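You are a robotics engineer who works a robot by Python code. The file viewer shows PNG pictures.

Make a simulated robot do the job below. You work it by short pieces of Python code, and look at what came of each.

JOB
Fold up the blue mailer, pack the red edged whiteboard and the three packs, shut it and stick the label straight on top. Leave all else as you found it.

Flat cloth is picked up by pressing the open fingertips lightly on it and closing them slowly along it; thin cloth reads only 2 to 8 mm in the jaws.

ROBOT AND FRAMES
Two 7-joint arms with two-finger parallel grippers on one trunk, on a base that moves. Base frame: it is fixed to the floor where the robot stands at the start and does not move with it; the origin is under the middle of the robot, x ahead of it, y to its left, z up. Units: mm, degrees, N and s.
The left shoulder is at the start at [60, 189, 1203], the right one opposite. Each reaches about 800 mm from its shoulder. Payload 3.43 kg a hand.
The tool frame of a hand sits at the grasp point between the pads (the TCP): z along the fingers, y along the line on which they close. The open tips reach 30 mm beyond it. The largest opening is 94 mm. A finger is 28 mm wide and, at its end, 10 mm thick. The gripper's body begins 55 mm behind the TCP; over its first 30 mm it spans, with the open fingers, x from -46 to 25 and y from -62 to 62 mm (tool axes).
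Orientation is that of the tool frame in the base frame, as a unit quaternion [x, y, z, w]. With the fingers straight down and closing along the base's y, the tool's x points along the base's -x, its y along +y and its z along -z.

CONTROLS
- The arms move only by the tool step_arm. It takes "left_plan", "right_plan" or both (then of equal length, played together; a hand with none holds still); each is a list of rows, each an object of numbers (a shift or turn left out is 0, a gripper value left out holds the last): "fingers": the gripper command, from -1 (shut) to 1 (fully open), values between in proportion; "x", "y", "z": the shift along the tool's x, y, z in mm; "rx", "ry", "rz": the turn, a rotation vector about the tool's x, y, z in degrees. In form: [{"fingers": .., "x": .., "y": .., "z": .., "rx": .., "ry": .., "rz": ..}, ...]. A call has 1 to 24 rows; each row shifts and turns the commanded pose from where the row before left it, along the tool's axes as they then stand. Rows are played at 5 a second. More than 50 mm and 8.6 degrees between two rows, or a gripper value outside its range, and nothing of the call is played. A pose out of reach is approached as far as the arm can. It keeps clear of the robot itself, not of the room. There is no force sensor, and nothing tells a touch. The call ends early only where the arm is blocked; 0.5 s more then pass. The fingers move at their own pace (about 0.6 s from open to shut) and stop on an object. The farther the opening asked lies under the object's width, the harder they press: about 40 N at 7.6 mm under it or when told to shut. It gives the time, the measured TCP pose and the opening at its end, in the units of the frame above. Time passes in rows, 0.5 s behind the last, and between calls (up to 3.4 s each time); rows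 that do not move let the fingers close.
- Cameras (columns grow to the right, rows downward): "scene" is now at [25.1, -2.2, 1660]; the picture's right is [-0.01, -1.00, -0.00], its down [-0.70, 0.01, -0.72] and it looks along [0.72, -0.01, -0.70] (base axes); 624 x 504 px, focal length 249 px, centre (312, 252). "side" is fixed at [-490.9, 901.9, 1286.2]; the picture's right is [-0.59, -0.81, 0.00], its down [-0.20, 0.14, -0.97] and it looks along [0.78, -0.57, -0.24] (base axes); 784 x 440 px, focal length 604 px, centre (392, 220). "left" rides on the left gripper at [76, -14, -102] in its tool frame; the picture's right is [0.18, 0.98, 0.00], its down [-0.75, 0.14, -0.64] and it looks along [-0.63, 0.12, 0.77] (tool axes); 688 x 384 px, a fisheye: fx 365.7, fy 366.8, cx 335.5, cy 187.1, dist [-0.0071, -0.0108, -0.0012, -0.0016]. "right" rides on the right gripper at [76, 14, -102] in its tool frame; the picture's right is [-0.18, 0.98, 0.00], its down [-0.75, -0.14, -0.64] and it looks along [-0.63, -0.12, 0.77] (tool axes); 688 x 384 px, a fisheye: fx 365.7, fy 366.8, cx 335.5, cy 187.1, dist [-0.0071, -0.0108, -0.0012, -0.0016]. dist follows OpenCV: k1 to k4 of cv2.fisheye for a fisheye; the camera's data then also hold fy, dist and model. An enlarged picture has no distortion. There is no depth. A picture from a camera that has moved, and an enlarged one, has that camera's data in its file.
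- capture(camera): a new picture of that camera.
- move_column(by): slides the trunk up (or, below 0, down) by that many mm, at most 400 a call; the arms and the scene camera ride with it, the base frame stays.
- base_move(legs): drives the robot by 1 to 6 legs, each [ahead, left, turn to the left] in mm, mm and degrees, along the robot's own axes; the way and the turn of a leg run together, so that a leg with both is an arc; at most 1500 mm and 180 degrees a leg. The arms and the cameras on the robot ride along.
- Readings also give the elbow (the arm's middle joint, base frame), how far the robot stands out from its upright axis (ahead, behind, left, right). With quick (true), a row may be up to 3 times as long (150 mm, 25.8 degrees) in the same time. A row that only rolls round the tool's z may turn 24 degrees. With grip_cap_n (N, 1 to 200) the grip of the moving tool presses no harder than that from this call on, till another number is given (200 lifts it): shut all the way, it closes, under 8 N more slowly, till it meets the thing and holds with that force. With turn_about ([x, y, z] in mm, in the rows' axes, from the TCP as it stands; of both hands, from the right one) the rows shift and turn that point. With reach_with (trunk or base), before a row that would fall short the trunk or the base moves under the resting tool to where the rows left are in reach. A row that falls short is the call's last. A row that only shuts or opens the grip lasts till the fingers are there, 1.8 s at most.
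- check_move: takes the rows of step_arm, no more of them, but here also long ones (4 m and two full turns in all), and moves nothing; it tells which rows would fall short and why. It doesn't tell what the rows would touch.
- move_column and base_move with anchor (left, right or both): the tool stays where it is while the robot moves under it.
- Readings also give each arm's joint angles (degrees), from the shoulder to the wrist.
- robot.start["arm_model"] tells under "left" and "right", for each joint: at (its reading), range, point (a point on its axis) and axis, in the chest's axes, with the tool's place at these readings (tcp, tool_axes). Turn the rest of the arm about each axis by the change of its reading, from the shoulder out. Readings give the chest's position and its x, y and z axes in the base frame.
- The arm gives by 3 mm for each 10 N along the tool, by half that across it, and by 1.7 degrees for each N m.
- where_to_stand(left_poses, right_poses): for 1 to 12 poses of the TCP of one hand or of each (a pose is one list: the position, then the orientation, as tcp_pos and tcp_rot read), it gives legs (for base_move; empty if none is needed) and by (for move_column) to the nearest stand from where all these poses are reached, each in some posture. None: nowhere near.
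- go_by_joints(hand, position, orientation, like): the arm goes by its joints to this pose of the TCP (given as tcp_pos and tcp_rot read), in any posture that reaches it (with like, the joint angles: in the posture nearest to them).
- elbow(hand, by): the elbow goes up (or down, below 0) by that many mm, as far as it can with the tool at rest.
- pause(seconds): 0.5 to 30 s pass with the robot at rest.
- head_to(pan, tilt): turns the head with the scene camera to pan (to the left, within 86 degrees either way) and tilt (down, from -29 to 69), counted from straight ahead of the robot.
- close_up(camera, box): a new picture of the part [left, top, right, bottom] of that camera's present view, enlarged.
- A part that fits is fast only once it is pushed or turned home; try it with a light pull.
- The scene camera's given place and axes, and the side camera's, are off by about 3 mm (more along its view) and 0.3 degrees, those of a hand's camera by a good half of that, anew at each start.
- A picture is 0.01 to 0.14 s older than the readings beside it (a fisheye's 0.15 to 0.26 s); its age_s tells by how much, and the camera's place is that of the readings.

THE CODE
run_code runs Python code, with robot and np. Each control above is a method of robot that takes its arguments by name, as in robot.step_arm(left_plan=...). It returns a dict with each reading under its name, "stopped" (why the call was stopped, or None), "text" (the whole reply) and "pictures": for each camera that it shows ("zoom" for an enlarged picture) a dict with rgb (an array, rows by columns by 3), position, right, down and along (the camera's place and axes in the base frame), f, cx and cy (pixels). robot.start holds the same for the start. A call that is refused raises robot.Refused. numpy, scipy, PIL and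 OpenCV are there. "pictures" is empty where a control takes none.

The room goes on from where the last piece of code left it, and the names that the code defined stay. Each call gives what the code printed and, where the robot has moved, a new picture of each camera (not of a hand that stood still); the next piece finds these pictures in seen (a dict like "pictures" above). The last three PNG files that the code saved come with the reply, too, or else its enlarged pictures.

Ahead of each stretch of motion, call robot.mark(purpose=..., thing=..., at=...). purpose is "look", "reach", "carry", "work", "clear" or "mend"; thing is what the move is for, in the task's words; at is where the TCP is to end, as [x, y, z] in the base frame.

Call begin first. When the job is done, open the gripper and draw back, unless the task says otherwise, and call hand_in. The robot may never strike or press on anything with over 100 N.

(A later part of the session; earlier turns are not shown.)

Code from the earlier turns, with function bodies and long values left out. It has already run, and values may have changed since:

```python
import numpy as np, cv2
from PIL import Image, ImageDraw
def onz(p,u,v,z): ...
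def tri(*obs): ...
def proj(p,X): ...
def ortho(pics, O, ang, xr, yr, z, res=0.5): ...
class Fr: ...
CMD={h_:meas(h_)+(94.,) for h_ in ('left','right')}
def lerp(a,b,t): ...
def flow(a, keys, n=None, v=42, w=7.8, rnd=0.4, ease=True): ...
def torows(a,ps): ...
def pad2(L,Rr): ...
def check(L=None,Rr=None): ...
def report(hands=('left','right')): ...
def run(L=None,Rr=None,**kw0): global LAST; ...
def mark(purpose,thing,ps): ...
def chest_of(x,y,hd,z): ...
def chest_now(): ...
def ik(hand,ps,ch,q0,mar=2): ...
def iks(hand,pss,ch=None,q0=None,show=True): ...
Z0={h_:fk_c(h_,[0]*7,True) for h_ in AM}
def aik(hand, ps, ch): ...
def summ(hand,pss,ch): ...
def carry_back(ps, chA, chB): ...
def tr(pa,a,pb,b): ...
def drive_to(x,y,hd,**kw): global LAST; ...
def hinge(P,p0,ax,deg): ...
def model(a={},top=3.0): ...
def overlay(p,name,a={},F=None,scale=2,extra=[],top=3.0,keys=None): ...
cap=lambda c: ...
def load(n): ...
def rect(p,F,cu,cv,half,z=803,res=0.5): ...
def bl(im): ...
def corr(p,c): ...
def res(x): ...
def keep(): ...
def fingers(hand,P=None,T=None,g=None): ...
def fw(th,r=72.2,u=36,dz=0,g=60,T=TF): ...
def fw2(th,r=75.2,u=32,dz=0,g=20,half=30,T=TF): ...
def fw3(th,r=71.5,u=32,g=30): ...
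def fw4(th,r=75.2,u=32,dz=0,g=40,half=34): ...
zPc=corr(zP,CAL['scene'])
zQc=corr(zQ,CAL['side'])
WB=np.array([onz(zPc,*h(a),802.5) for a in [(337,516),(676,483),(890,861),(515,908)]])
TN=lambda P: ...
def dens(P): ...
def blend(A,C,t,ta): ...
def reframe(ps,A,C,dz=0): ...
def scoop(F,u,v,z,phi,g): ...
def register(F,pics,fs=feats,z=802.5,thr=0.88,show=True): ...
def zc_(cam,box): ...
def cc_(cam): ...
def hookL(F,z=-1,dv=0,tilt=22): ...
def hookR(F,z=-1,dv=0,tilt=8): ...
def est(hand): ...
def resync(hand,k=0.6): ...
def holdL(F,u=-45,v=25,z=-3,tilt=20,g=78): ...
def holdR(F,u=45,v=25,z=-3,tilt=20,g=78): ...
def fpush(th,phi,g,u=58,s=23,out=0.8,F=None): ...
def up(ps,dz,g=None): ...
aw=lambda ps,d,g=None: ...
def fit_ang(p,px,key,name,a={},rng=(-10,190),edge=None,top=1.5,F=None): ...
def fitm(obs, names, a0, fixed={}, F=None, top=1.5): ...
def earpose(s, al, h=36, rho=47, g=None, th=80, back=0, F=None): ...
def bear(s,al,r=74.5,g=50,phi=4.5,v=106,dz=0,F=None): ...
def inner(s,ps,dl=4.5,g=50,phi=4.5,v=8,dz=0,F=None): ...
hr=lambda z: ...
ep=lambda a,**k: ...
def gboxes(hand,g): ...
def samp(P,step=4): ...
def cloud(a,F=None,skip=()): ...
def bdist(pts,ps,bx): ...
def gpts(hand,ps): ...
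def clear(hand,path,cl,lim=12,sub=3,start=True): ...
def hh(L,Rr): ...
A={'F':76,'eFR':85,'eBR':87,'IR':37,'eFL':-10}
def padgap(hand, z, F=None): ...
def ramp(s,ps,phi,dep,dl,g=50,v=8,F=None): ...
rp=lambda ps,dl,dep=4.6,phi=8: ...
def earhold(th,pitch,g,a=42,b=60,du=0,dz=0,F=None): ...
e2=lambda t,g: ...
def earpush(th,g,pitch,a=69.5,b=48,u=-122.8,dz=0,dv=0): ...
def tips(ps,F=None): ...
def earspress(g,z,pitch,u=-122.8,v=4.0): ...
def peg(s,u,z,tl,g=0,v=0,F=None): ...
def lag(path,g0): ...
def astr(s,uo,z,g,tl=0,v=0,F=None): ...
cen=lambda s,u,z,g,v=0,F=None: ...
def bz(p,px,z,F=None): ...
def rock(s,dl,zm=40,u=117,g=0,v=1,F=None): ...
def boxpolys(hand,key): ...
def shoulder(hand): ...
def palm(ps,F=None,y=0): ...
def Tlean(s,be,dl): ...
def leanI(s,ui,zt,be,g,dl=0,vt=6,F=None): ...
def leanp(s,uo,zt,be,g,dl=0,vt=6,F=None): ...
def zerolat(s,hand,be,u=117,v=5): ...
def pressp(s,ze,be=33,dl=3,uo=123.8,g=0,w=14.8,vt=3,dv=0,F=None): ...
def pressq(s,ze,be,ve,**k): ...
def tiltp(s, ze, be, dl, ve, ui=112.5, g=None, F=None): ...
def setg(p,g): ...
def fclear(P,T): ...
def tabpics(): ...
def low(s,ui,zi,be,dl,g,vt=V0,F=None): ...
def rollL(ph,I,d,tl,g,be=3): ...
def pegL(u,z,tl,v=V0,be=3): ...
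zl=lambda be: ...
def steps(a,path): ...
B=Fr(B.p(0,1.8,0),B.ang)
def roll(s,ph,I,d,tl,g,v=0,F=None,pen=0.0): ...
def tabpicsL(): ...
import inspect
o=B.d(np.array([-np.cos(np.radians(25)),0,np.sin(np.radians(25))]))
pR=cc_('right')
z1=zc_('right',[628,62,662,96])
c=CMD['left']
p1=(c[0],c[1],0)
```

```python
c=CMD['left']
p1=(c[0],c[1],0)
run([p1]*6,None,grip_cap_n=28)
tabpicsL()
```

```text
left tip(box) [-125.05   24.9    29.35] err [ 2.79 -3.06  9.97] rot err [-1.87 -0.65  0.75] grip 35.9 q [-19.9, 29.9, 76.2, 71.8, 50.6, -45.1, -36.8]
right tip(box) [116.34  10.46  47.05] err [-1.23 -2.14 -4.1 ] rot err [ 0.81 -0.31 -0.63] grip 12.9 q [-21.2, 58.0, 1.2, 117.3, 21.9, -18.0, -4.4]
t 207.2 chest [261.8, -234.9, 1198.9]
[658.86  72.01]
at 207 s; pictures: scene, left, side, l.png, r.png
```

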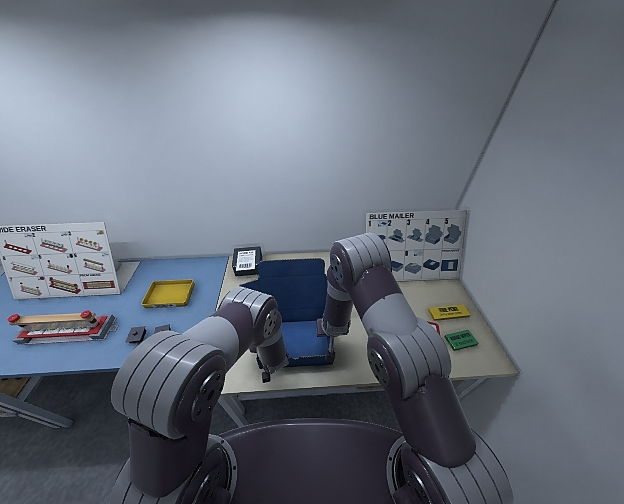

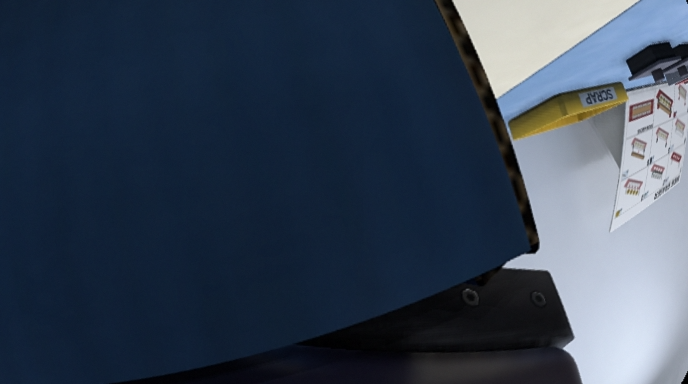

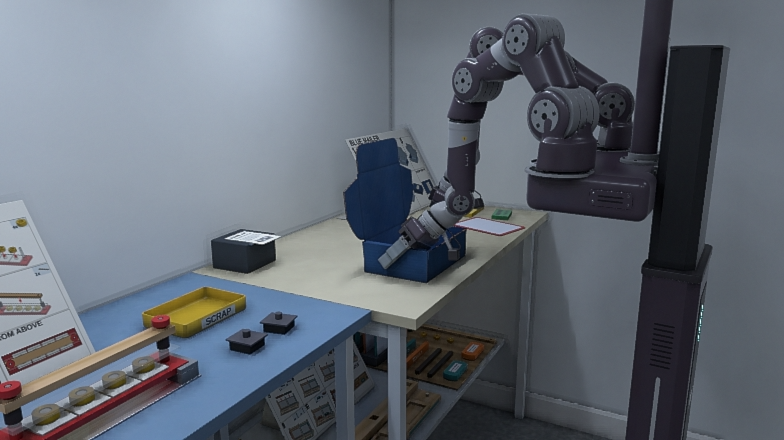

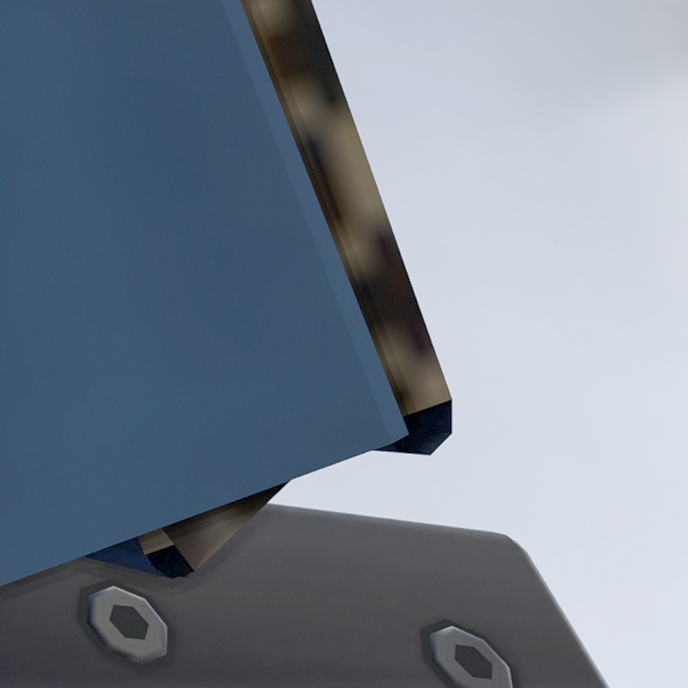

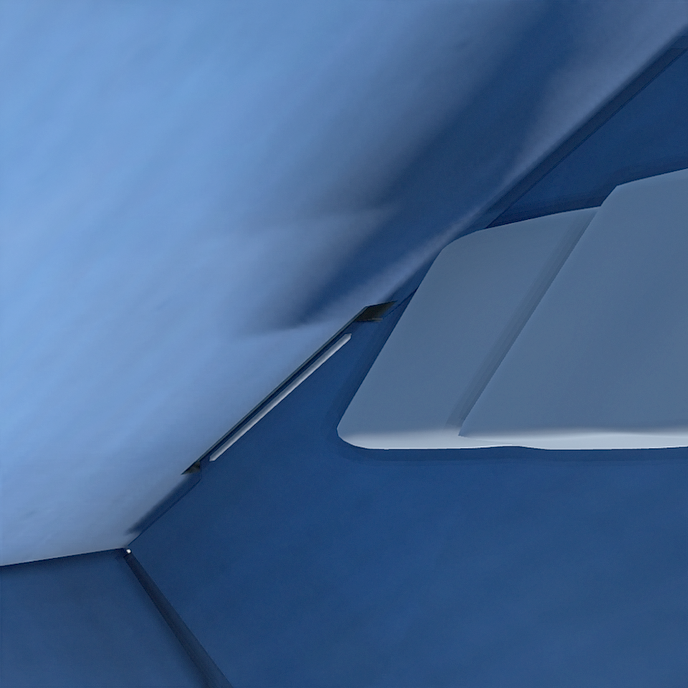

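```python
c=CMD['left']
p1=(c[0],c[1],0)
run([p1]*7,None,grip_cap_n=8.0)
tabpicsL()
```

```text
left tip(box) [-124.6    24.98   29.04] err [ 3.37 -3.01  9.57] rot err [-1.89 -0.04  0.51] grip 37.7 q [-20.2, 30.4, 75.9, 71.7, 51.2, -45.4, -37.6]
right tip(box) [116.29  10.43  47.07] err [-1.27 -2.23 -4.1 ] rot err [ 0.93 -0.38 -0.39] grip 12.9 q [-21.2, 58.0, 1.2, 117.3, 22.0, -18.0, -4.4]
t 208.7 chest [262.0, -235.1, 1198.9]
[658.84  72.19]
at 209 s; pictures: scene, side, l.png, r.png
```

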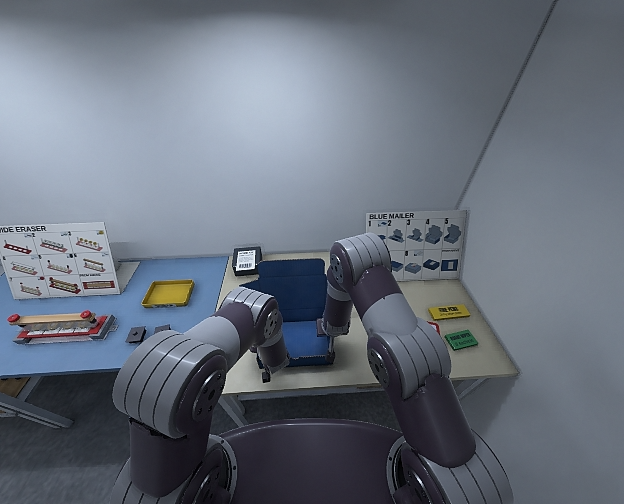

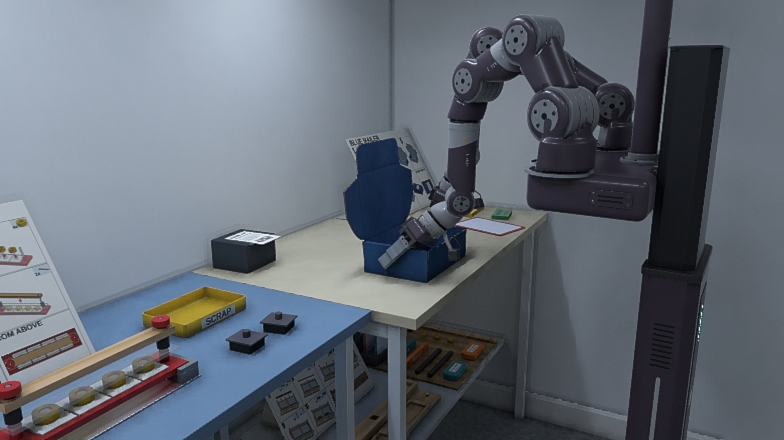

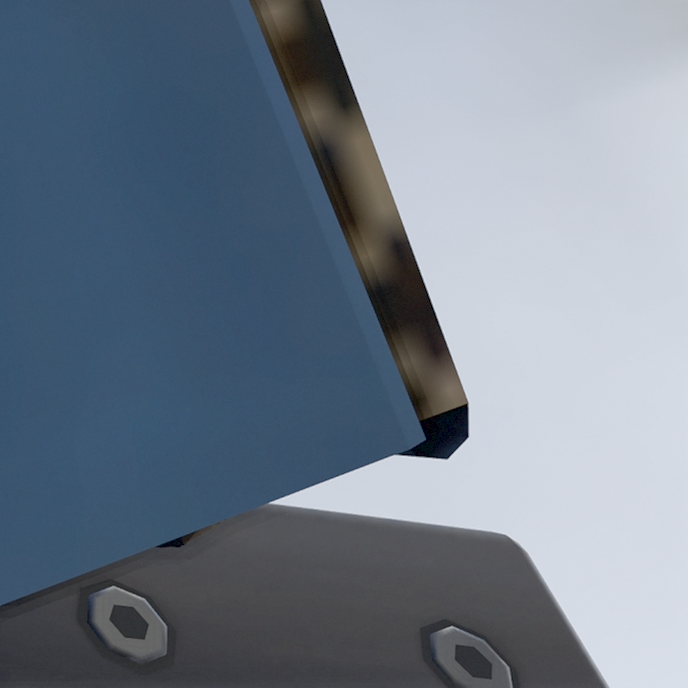

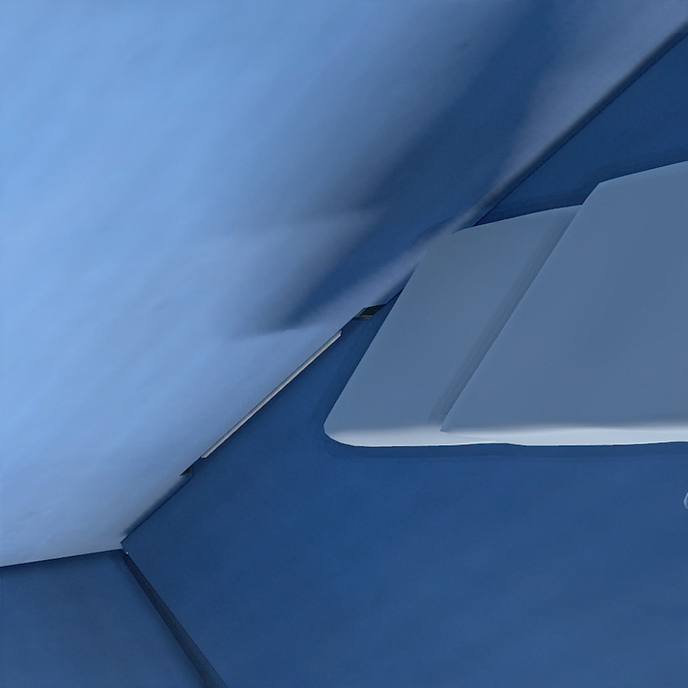

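```python
c=CMD['left']
p1=(c[0]+np.array([0,0,-2.0]),c[1],41.5)
run([lerp((c[0],c[1],41.5),p1,0.5),p1]+[p1]*6,None)
tabpicsL()
```

```text
left tip(box) [-123.67   23.56   25.85] err [ 4.06 -4.34  8.57] rot err [-2.36 -0.22 -0.01] grip 41.5 q [-19.9, 30.6, 76.0, 71.5, 50.4, -44.8, -37.6]
right tip(box) [116.35  10.5   47.03] err [-1.18 -2.05 -4.1 ] rot err [ 0.71 -0.33 -0.38] grip 12.9 q [-21.3, 58.0, 1.2, 117.3, 22.1, -18.0, -4.5]
t 210.4 chest [262.4, -235.6, 1198.9]
[658.73  72.25]
at 210 s; pictures: scene, left, side, l.png, r.png
```

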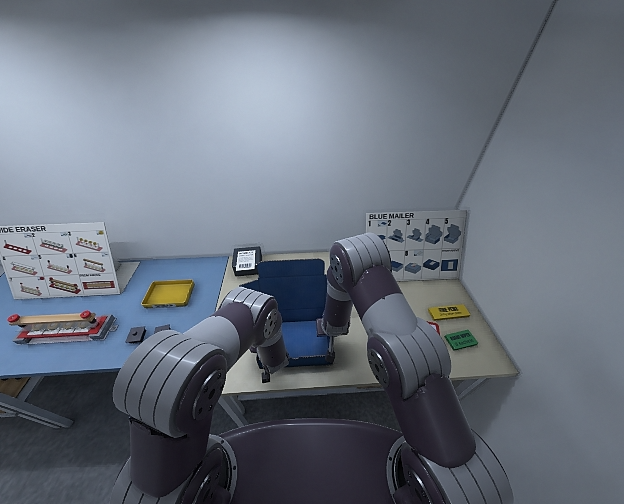

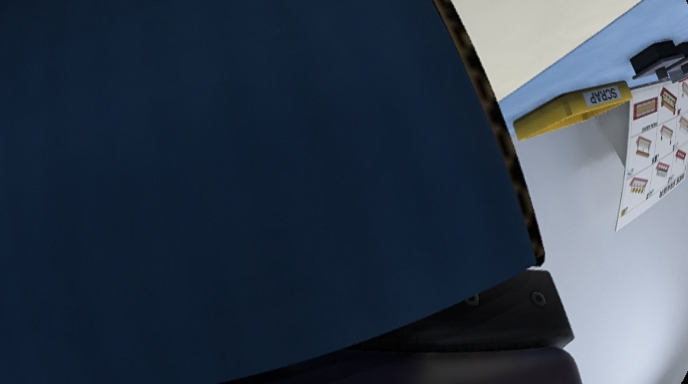

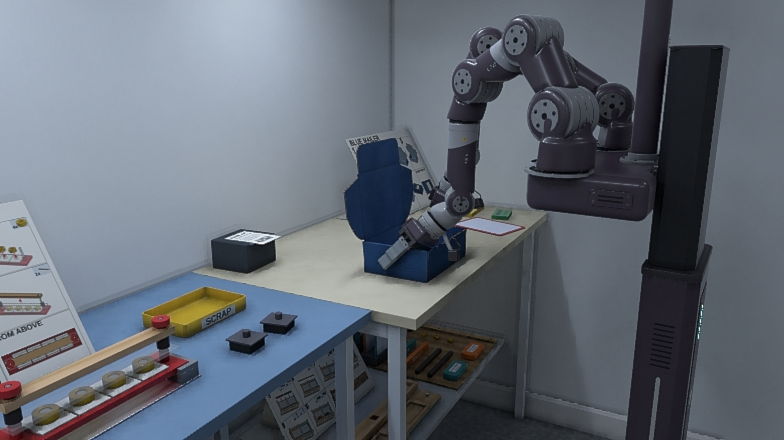

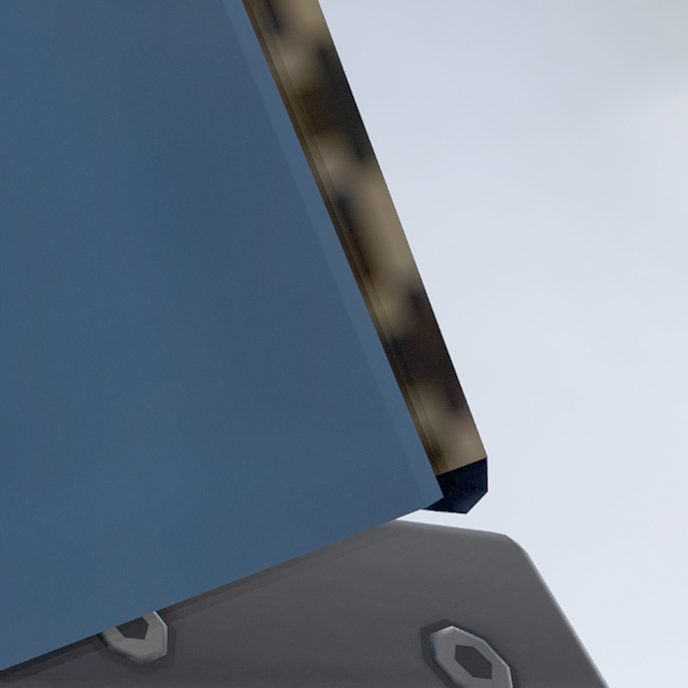

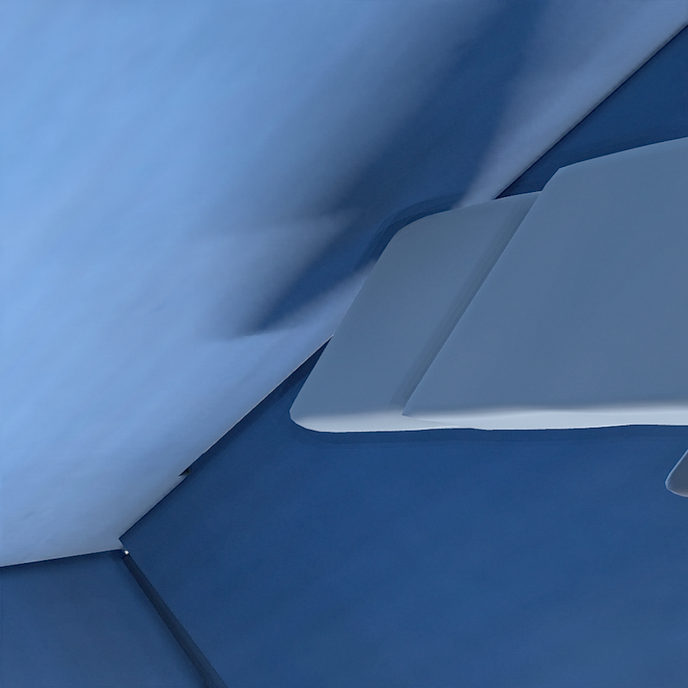

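```python
c=CMD['left']
p1=(c[0]+np.array([0,0,-2.0]),c[1],41.5)
run([lerp(c,p1,0.5),p1]+[p1]*10,None)
pR=cc_('right');q=proj(pR,B.p(-113,44,3))[0]
z1=zc_('right',[min(q[0]-35,618),max(q[1]-35,0),min(q[0]+35,688),max(q[1]-35,0)+70]); Image.fromarray((np.clip((z1['rgb']/255.)**0.6,0,1)*255).astype(np.uint8)).save('l.png')
z1=zc_('side',[410,238,446,262]); Image.fromarray((np.clip((z1['rgb']/255.)**0.7,0,1)*255).astype(np.uint8)).save('d.png')
Image.fromarray((np.clip((pR['rgb']/255.)**0.6,0,1)*255).astype(np.uint8)).resize((1376,768),Image.BICUBIC).save('r.png')
for pt in [(112.5,44,3),(112.5,-44,3),(-112.5,-44,3)]: print(pt,proj(pR,B.p(*pt)),proj(cc_('scene'),B.p(*pt)))
```

```text
left tip(box) [-123.75   24.25   25.43] err [ 3.96 -3.63 10.17] rot err [-2.49 -0.1  -0.19] grip 41.8 q [-19.9, 30.8, 75.8, 71.3, 50.4, -44.8, -37.8]
right tip(box) [116.45  10.45  47.03] err [-1.09 -2.09 -4.1 ] rot err [ 0.69 -0.3  -0.52] grip 12.9 q [-21.2, 58.1, 1.2, 117.2, 22.0, -17.9, -4.5]
t 212.9 chest [262.0, -235.6, 1198.9]
(112.5, 44, 3) [[349.07  96.48]] [[325.55 329.8 ]]
(112.5, -44, 3) [[316.   -45.56]] [[328.38 353.02]]
(-112.5, -44, 3) [[699.22 -22.51]] [[262.99 357.74]]
at 213 s; pictures: scene, side, l.png, d.png, r.png
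```

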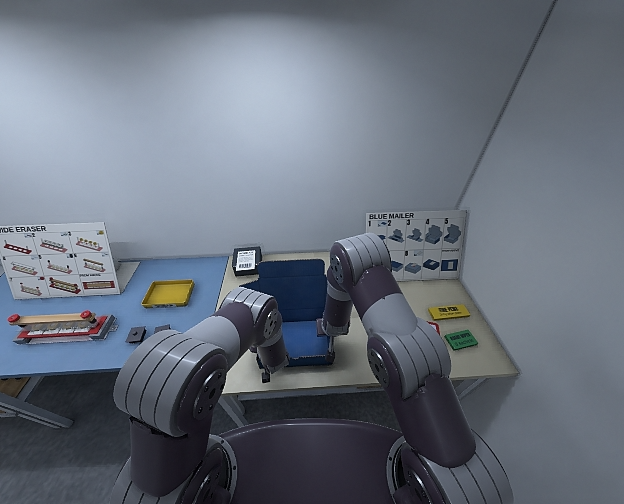

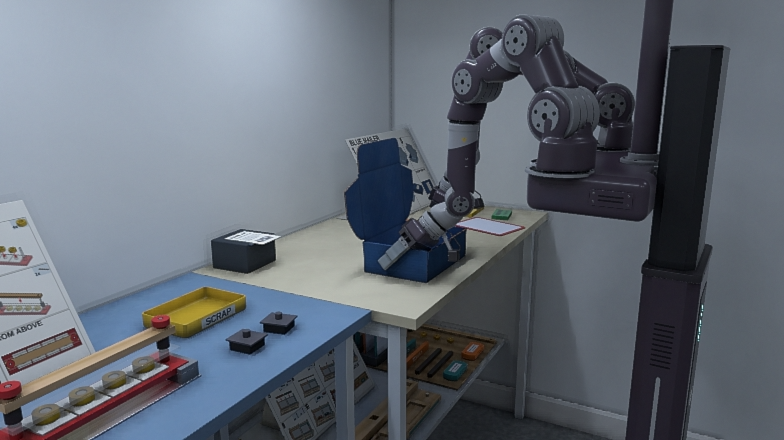

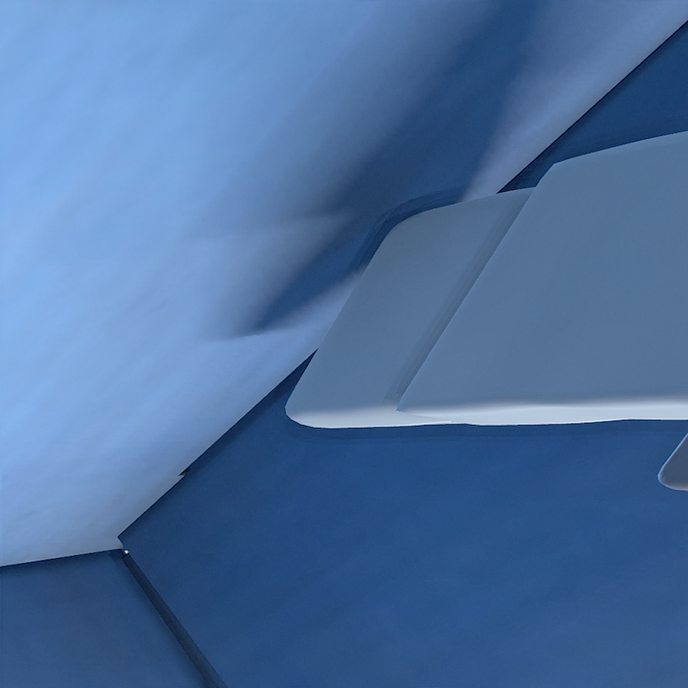

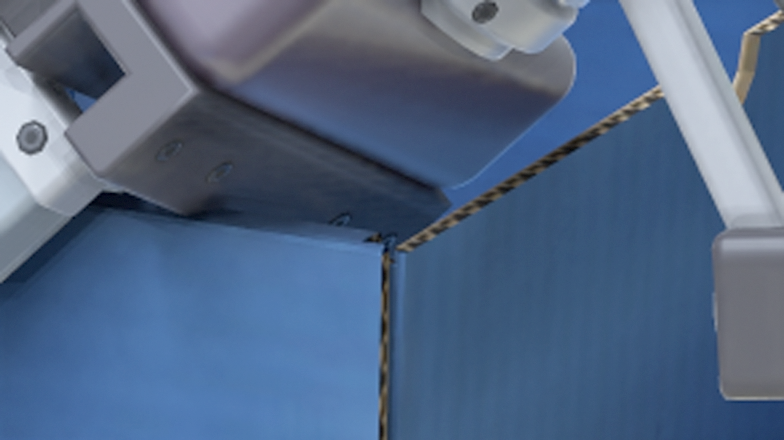

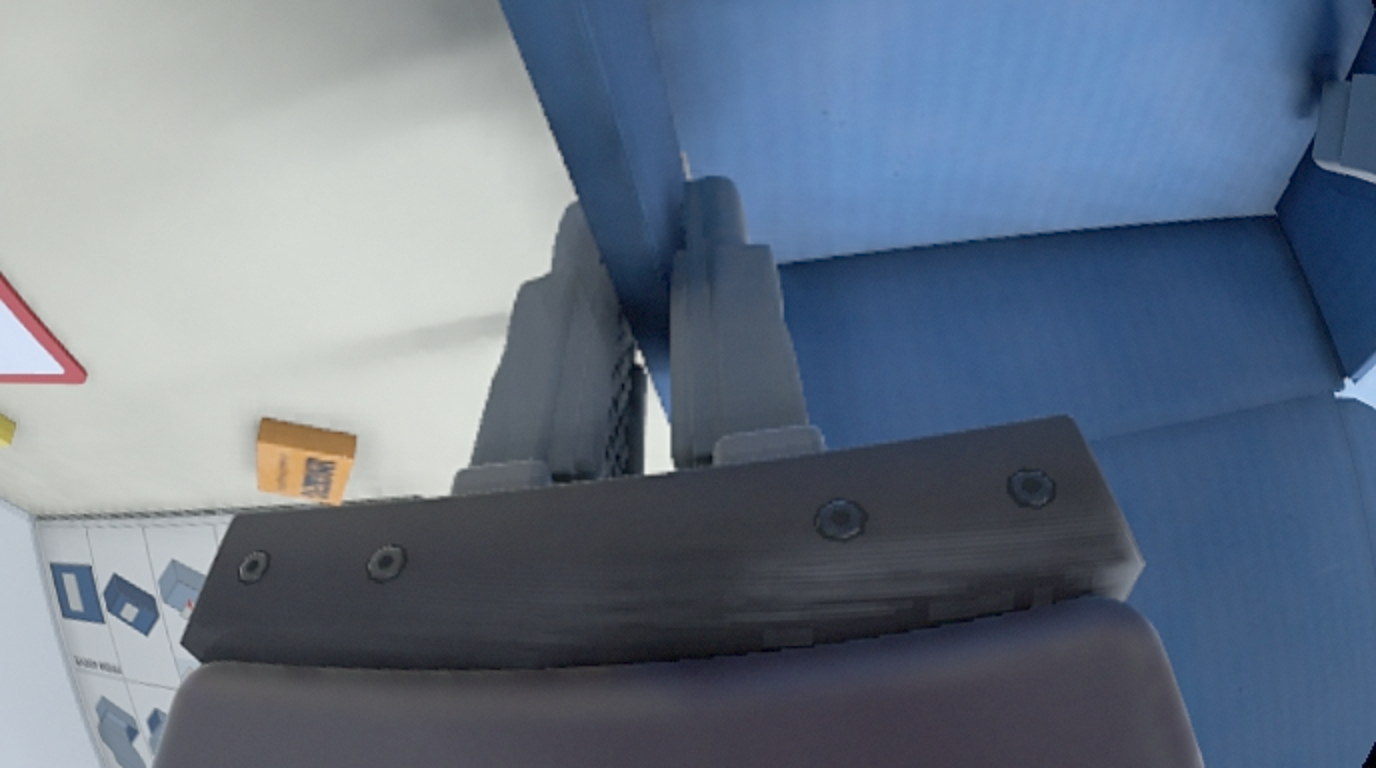

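```python
z1=zc_('right',[320,55,365,100]); Image.fromarray((np.clip((z1['rgb']/255.)**0.6,0,1)*255).astype(np.uint8)).save('r.png')
for pt in [(111.6,29,3),(111.6,44,3),(112.5,29,3),(112.5,29,4)]: print(pt,proj(z1,B.p(*pt)))
z2=zc_('scene',[315,315,345,365]); Image.fromarray((np.clip((z2['rgb']/255.)**0.6,0,1)*255).astype(np.uint8)).save('s.png')
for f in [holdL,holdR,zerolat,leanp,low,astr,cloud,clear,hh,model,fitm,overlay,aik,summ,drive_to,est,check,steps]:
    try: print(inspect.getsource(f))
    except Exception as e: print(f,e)
print(A)
```

```text
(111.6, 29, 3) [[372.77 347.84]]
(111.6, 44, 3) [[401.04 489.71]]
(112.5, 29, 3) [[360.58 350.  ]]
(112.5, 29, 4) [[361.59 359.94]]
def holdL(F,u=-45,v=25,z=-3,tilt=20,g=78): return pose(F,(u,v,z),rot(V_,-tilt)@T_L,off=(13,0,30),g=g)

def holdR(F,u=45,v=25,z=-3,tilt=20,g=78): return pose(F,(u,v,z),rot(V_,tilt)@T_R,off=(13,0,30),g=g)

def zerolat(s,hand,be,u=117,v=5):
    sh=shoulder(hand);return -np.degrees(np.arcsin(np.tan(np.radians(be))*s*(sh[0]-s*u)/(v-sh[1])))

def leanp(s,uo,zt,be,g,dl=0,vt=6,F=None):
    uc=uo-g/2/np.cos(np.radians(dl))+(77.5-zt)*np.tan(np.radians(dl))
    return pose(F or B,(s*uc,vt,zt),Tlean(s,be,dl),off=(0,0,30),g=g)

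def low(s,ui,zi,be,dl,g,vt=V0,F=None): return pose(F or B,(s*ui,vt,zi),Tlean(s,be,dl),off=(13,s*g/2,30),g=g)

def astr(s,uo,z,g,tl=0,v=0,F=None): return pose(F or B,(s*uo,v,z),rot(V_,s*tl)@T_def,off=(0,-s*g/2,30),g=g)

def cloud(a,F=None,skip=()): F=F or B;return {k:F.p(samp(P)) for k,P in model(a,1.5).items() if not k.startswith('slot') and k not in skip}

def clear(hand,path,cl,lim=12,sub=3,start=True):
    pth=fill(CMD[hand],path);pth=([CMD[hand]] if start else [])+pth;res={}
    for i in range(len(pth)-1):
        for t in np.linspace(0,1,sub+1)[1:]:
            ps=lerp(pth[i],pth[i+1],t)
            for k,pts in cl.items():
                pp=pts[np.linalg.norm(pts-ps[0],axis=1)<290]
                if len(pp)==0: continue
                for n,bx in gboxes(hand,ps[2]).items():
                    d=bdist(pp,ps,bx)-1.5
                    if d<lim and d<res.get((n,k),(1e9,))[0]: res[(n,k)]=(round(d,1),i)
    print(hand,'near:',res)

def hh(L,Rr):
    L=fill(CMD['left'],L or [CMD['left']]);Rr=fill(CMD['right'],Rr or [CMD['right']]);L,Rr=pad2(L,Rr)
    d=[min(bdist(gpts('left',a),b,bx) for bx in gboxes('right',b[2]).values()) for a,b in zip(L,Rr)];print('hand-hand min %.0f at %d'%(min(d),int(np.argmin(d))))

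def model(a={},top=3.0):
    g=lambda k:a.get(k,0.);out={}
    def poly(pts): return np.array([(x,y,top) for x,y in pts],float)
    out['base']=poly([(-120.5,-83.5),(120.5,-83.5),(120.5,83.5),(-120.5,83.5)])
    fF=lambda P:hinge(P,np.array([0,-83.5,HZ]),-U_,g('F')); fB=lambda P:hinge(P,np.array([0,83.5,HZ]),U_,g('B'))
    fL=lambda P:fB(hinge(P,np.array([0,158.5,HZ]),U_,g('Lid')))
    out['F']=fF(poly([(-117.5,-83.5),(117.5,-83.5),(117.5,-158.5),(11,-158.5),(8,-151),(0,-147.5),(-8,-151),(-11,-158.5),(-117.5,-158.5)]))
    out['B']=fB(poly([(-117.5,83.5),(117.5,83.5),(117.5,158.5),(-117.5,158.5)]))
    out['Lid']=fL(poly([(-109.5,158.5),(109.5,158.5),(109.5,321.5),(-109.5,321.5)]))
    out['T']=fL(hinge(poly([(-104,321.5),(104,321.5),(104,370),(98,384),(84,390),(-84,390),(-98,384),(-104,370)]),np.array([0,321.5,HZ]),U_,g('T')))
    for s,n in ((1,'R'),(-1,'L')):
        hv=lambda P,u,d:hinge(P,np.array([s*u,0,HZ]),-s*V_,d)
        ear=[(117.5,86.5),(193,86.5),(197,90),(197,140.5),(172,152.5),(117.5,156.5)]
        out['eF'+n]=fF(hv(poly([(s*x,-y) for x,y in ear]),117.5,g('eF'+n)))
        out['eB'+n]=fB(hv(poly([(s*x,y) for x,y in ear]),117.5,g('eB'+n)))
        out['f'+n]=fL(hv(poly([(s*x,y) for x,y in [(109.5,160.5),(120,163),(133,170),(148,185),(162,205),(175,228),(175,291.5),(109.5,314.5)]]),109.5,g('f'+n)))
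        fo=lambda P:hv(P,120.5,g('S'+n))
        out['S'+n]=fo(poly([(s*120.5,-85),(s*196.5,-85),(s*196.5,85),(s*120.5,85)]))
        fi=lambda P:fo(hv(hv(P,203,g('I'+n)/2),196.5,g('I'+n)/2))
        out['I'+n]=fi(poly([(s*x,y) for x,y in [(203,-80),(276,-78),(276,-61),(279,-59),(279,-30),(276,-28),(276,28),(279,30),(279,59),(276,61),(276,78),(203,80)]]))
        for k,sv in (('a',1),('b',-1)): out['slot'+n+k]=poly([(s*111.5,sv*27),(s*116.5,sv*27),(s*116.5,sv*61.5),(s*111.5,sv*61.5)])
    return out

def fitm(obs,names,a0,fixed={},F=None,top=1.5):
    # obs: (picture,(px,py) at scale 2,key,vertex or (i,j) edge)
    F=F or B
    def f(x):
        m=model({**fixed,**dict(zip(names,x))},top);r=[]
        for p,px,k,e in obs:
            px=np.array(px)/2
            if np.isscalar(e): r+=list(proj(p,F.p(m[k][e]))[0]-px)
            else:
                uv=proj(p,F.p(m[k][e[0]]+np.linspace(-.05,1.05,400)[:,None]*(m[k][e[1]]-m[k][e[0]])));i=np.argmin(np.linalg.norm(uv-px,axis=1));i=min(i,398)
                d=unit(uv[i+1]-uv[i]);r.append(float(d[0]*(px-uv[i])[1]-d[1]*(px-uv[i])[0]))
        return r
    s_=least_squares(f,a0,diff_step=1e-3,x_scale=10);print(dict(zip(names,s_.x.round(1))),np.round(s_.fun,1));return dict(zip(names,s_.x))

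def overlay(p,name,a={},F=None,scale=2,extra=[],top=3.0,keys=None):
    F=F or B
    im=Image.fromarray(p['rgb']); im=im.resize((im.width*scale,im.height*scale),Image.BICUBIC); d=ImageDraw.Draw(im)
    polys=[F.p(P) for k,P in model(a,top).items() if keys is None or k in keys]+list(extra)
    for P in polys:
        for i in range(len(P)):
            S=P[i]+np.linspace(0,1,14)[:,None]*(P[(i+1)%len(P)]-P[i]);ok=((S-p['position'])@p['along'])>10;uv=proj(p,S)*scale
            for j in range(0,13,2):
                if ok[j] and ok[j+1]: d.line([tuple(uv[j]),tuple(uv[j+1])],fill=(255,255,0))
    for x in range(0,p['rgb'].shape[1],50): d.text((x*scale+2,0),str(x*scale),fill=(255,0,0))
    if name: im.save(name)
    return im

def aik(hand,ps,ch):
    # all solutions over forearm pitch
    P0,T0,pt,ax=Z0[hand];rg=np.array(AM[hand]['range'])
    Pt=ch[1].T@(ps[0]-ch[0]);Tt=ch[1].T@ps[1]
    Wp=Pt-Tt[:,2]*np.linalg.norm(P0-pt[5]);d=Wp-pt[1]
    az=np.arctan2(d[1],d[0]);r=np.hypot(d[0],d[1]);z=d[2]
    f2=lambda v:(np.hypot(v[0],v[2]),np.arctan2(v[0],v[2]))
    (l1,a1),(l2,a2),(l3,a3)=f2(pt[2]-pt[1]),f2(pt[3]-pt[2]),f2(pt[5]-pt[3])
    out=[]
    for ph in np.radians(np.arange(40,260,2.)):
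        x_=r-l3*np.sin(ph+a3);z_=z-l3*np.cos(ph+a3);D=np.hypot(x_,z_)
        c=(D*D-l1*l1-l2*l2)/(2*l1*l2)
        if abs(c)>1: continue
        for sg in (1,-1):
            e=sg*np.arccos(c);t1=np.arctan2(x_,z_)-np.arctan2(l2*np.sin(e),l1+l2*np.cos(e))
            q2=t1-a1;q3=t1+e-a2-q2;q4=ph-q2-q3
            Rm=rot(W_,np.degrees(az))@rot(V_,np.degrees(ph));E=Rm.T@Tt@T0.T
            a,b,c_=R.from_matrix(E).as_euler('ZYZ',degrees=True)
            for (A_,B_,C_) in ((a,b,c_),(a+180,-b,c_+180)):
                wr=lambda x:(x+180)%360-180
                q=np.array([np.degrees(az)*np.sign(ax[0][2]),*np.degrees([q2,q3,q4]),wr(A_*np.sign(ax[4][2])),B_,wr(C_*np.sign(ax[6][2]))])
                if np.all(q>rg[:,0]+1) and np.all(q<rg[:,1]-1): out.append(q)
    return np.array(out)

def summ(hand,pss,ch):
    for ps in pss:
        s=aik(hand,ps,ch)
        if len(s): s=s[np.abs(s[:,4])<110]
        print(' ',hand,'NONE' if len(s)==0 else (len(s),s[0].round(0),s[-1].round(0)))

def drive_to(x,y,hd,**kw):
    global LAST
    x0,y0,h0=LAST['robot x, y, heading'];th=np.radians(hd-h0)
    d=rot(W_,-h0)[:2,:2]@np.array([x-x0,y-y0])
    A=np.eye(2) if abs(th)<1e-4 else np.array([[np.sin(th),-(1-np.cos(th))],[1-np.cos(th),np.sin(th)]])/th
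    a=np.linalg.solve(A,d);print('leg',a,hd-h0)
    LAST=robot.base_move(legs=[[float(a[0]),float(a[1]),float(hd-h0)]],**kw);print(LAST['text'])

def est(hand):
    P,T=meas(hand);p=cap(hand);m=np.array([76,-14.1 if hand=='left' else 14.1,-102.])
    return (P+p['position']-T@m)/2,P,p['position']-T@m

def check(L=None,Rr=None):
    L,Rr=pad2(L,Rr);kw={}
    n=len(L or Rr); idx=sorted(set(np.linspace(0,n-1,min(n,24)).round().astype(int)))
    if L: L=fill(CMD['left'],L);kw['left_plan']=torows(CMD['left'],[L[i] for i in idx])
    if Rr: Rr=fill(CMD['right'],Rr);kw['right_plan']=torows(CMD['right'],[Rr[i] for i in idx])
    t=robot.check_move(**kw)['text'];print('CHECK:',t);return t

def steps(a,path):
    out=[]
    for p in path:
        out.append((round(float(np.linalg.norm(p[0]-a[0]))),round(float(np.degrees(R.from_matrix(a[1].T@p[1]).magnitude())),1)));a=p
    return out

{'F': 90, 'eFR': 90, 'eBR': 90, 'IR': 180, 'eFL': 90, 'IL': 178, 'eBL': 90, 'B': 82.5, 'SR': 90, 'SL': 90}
at 213 s; pictures: r.png, s.png
```

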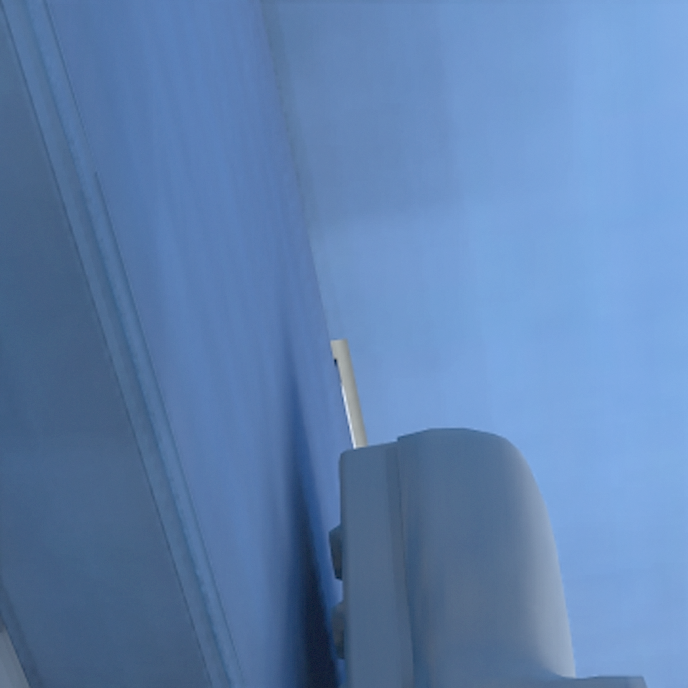

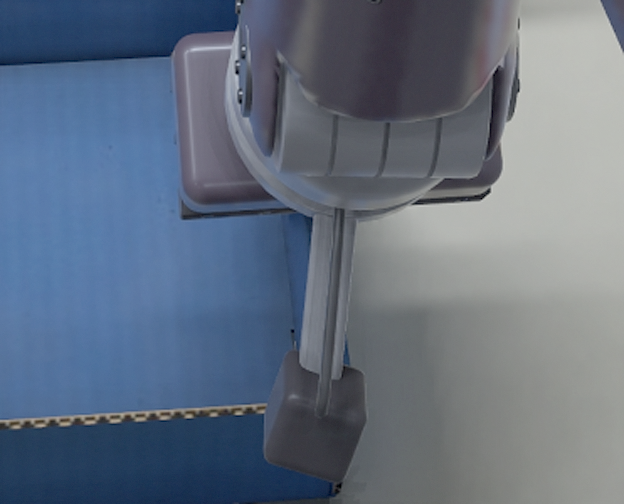

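```python
print('WB',WB, [TN(p) for p in WB]); print(B.inv(np.array(WB)) if np.array(WB).shape[1]==3 else '')
print('B',B.O,B.ang,TN(B.O))
P0,T0,pt,ax=Z0['right'];print(P0,pt,np.linalg.norm(P0-pt[5]))
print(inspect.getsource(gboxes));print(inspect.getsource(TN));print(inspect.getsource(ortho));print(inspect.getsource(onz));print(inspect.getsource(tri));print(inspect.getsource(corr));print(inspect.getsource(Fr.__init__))
z1=zc_('side',[445,195,545,250]); Image.fromarray(z1['rgb']).save('d.png')
z2=zc_('right',[0,120,70,230]); Image.fromarray(z2['rgb']).save('r.png')
z3=zc_('scene',[360,205,475,290]); Image.fromarray(z3['rgb']).save('s.png')
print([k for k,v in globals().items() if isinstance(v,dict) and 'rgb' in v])
```

```text
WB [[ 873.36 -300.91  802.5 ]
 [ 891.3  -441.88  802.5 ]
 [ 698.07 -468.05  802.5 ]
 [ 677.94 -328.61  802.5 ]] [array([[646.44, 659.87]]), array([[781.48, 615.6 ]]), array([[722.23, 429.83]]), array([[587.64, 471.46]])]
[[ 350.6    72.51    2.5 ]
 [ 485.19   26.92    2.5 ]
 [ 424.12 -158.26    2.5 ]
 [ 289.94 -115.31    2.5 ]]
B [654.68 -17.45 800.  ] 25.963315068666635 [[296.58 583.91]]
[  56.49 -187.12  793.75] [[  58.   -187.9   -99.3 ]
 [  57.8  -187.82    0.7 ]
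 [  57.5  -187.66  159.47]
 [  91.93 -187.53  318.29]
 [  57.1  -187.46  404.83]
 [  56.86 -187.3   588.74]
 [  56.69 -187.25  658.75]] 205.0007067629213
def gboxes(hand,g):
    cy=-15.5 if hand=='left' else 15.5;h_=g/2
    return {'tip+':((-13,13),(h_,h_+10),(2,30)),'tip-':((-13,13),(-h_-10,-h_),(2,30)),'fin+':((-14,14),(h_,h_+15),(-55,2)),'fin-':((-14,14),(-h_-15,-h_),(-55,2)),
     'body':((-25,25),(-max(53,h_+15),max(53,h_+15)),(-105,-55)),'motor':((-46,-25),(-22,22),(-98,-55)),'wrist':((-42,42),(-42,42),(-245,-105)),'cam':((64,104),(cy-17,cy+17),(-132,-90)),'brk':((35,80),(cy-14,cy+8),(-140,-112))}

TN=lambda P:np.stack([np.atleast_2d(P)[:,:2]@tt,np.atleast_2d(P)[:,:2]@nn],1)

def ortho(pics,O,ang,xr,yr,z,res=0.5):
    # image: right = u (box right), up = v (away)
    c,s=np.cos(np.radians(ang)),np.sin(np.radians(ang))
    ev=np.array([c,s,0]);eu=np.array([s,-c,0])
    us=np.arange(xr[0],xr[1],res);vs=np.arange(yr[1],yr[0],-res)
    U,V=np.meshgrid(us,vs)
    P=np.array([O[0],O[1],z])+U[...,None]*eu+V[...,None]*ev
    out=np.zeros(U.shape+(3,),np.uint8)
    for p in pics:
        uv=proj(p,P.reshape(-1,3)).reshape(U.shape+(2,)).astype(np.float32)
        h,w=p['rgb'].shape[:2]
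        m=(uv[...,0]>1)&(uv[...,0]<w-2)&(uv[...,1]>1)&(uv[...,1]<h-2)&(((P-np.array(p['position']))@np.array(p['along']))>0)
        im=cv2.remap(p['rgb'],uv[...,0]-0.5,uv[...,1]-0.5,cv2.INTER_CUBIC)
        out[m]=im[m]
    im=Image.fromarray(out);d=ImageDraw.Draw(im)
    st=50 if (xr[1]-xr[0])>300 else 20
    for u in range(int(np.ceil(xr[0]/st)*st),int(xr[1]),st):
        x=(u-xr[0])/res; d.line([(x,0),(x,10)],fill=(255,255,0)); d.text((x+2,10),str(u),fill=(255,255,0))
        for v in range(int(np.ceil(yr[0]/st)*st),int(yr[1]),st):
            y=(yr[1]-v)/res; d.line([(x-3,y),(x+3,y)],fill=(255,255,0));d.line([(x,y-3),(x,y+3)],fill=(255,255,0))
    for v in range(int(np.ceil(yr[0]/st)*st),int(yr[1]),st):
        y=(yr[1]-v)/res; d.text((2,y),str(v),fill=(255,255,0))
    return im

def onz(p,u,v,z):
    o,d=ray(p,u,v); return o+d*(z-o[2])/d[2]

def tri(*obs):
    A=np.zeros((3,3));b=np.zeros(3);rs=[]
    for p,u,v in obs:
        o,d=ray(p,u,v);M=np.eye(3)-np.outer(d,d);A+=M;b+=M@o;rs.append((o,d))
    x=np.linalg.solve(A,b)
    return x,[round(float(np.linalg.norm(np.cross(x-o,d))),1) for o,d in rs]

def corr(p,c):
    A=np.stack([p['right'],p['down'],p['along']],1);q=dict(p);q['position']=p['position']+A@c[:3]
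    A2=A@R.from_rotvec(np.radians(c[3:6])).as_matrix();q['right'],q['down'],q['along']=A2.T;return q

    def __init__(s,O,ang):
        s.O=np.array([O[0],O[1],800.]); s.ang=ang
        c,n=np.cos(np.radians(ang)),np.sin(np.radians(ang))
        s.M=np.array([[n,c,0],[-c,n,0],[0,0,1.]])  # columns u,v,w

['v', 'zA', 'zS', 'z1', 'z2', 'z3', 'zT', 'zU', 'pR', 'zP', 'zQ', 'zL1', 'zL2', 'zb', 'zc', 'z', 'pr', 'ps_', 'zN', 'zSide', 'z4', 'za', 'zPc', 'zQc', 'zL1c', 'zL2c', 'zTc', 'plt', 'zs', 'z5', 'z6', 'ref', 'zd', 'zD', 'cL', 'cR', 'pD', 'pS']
at 213 s; pictures: d.png, r.png, s.png
```

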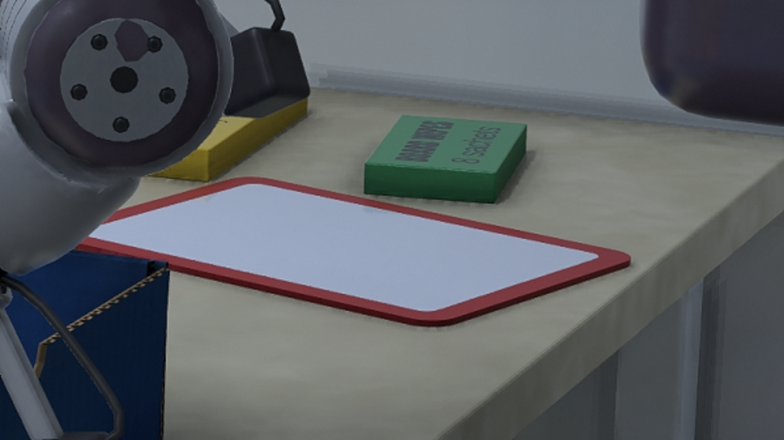

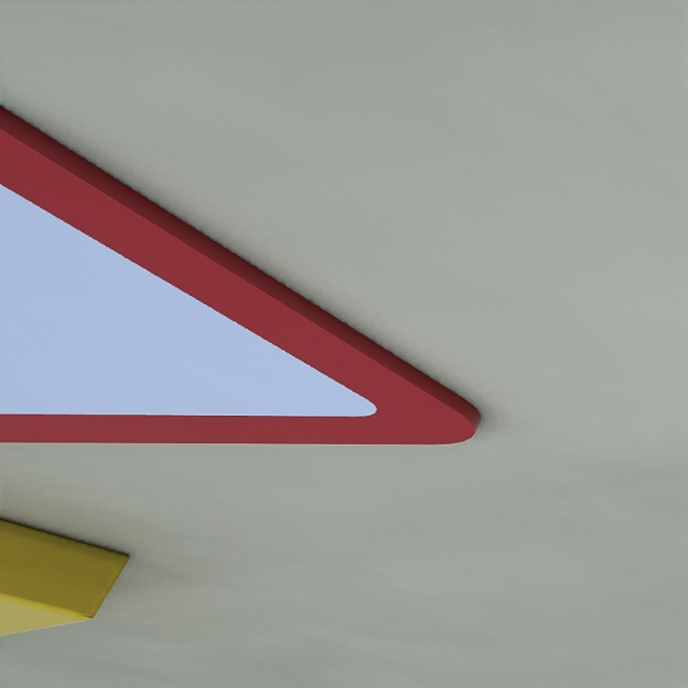

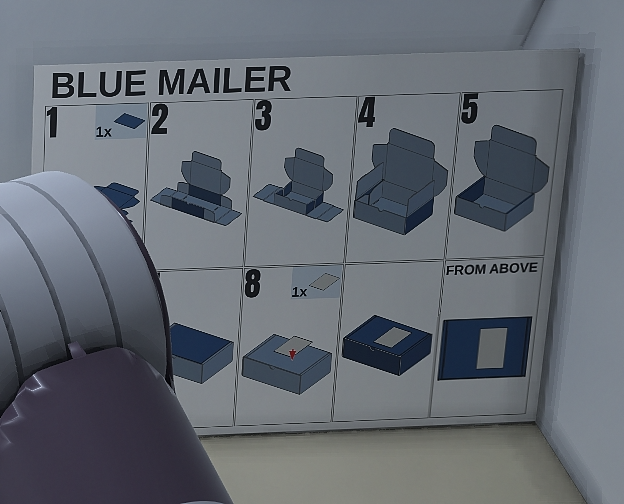

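```python
TF=Fr(np.array([0,0,800.]),25.4)   # u=t, v=n
zSd=zc_('side',[445,195,545,250])
im=ortho([zPc,zQc],TF.O,25.4,(560,1020),(400,830),803,0.45); im.save('a.png')
im2=ortho([zSd],TF.O,25.4,(560,1020),(400,830),803,0.45); im2.save('b.png')
for p in (zPc,zQc): print(p['position'],p['f'],p['rgb'].shape)
```

```text
[  30.8    -3.47 1657.75] 1495.6 (504, 624, 3)
[-489.88  906.19 1285.51] 3643.2 (440, 784, 3)
at 213 s; pictures: a.png, b.png
```

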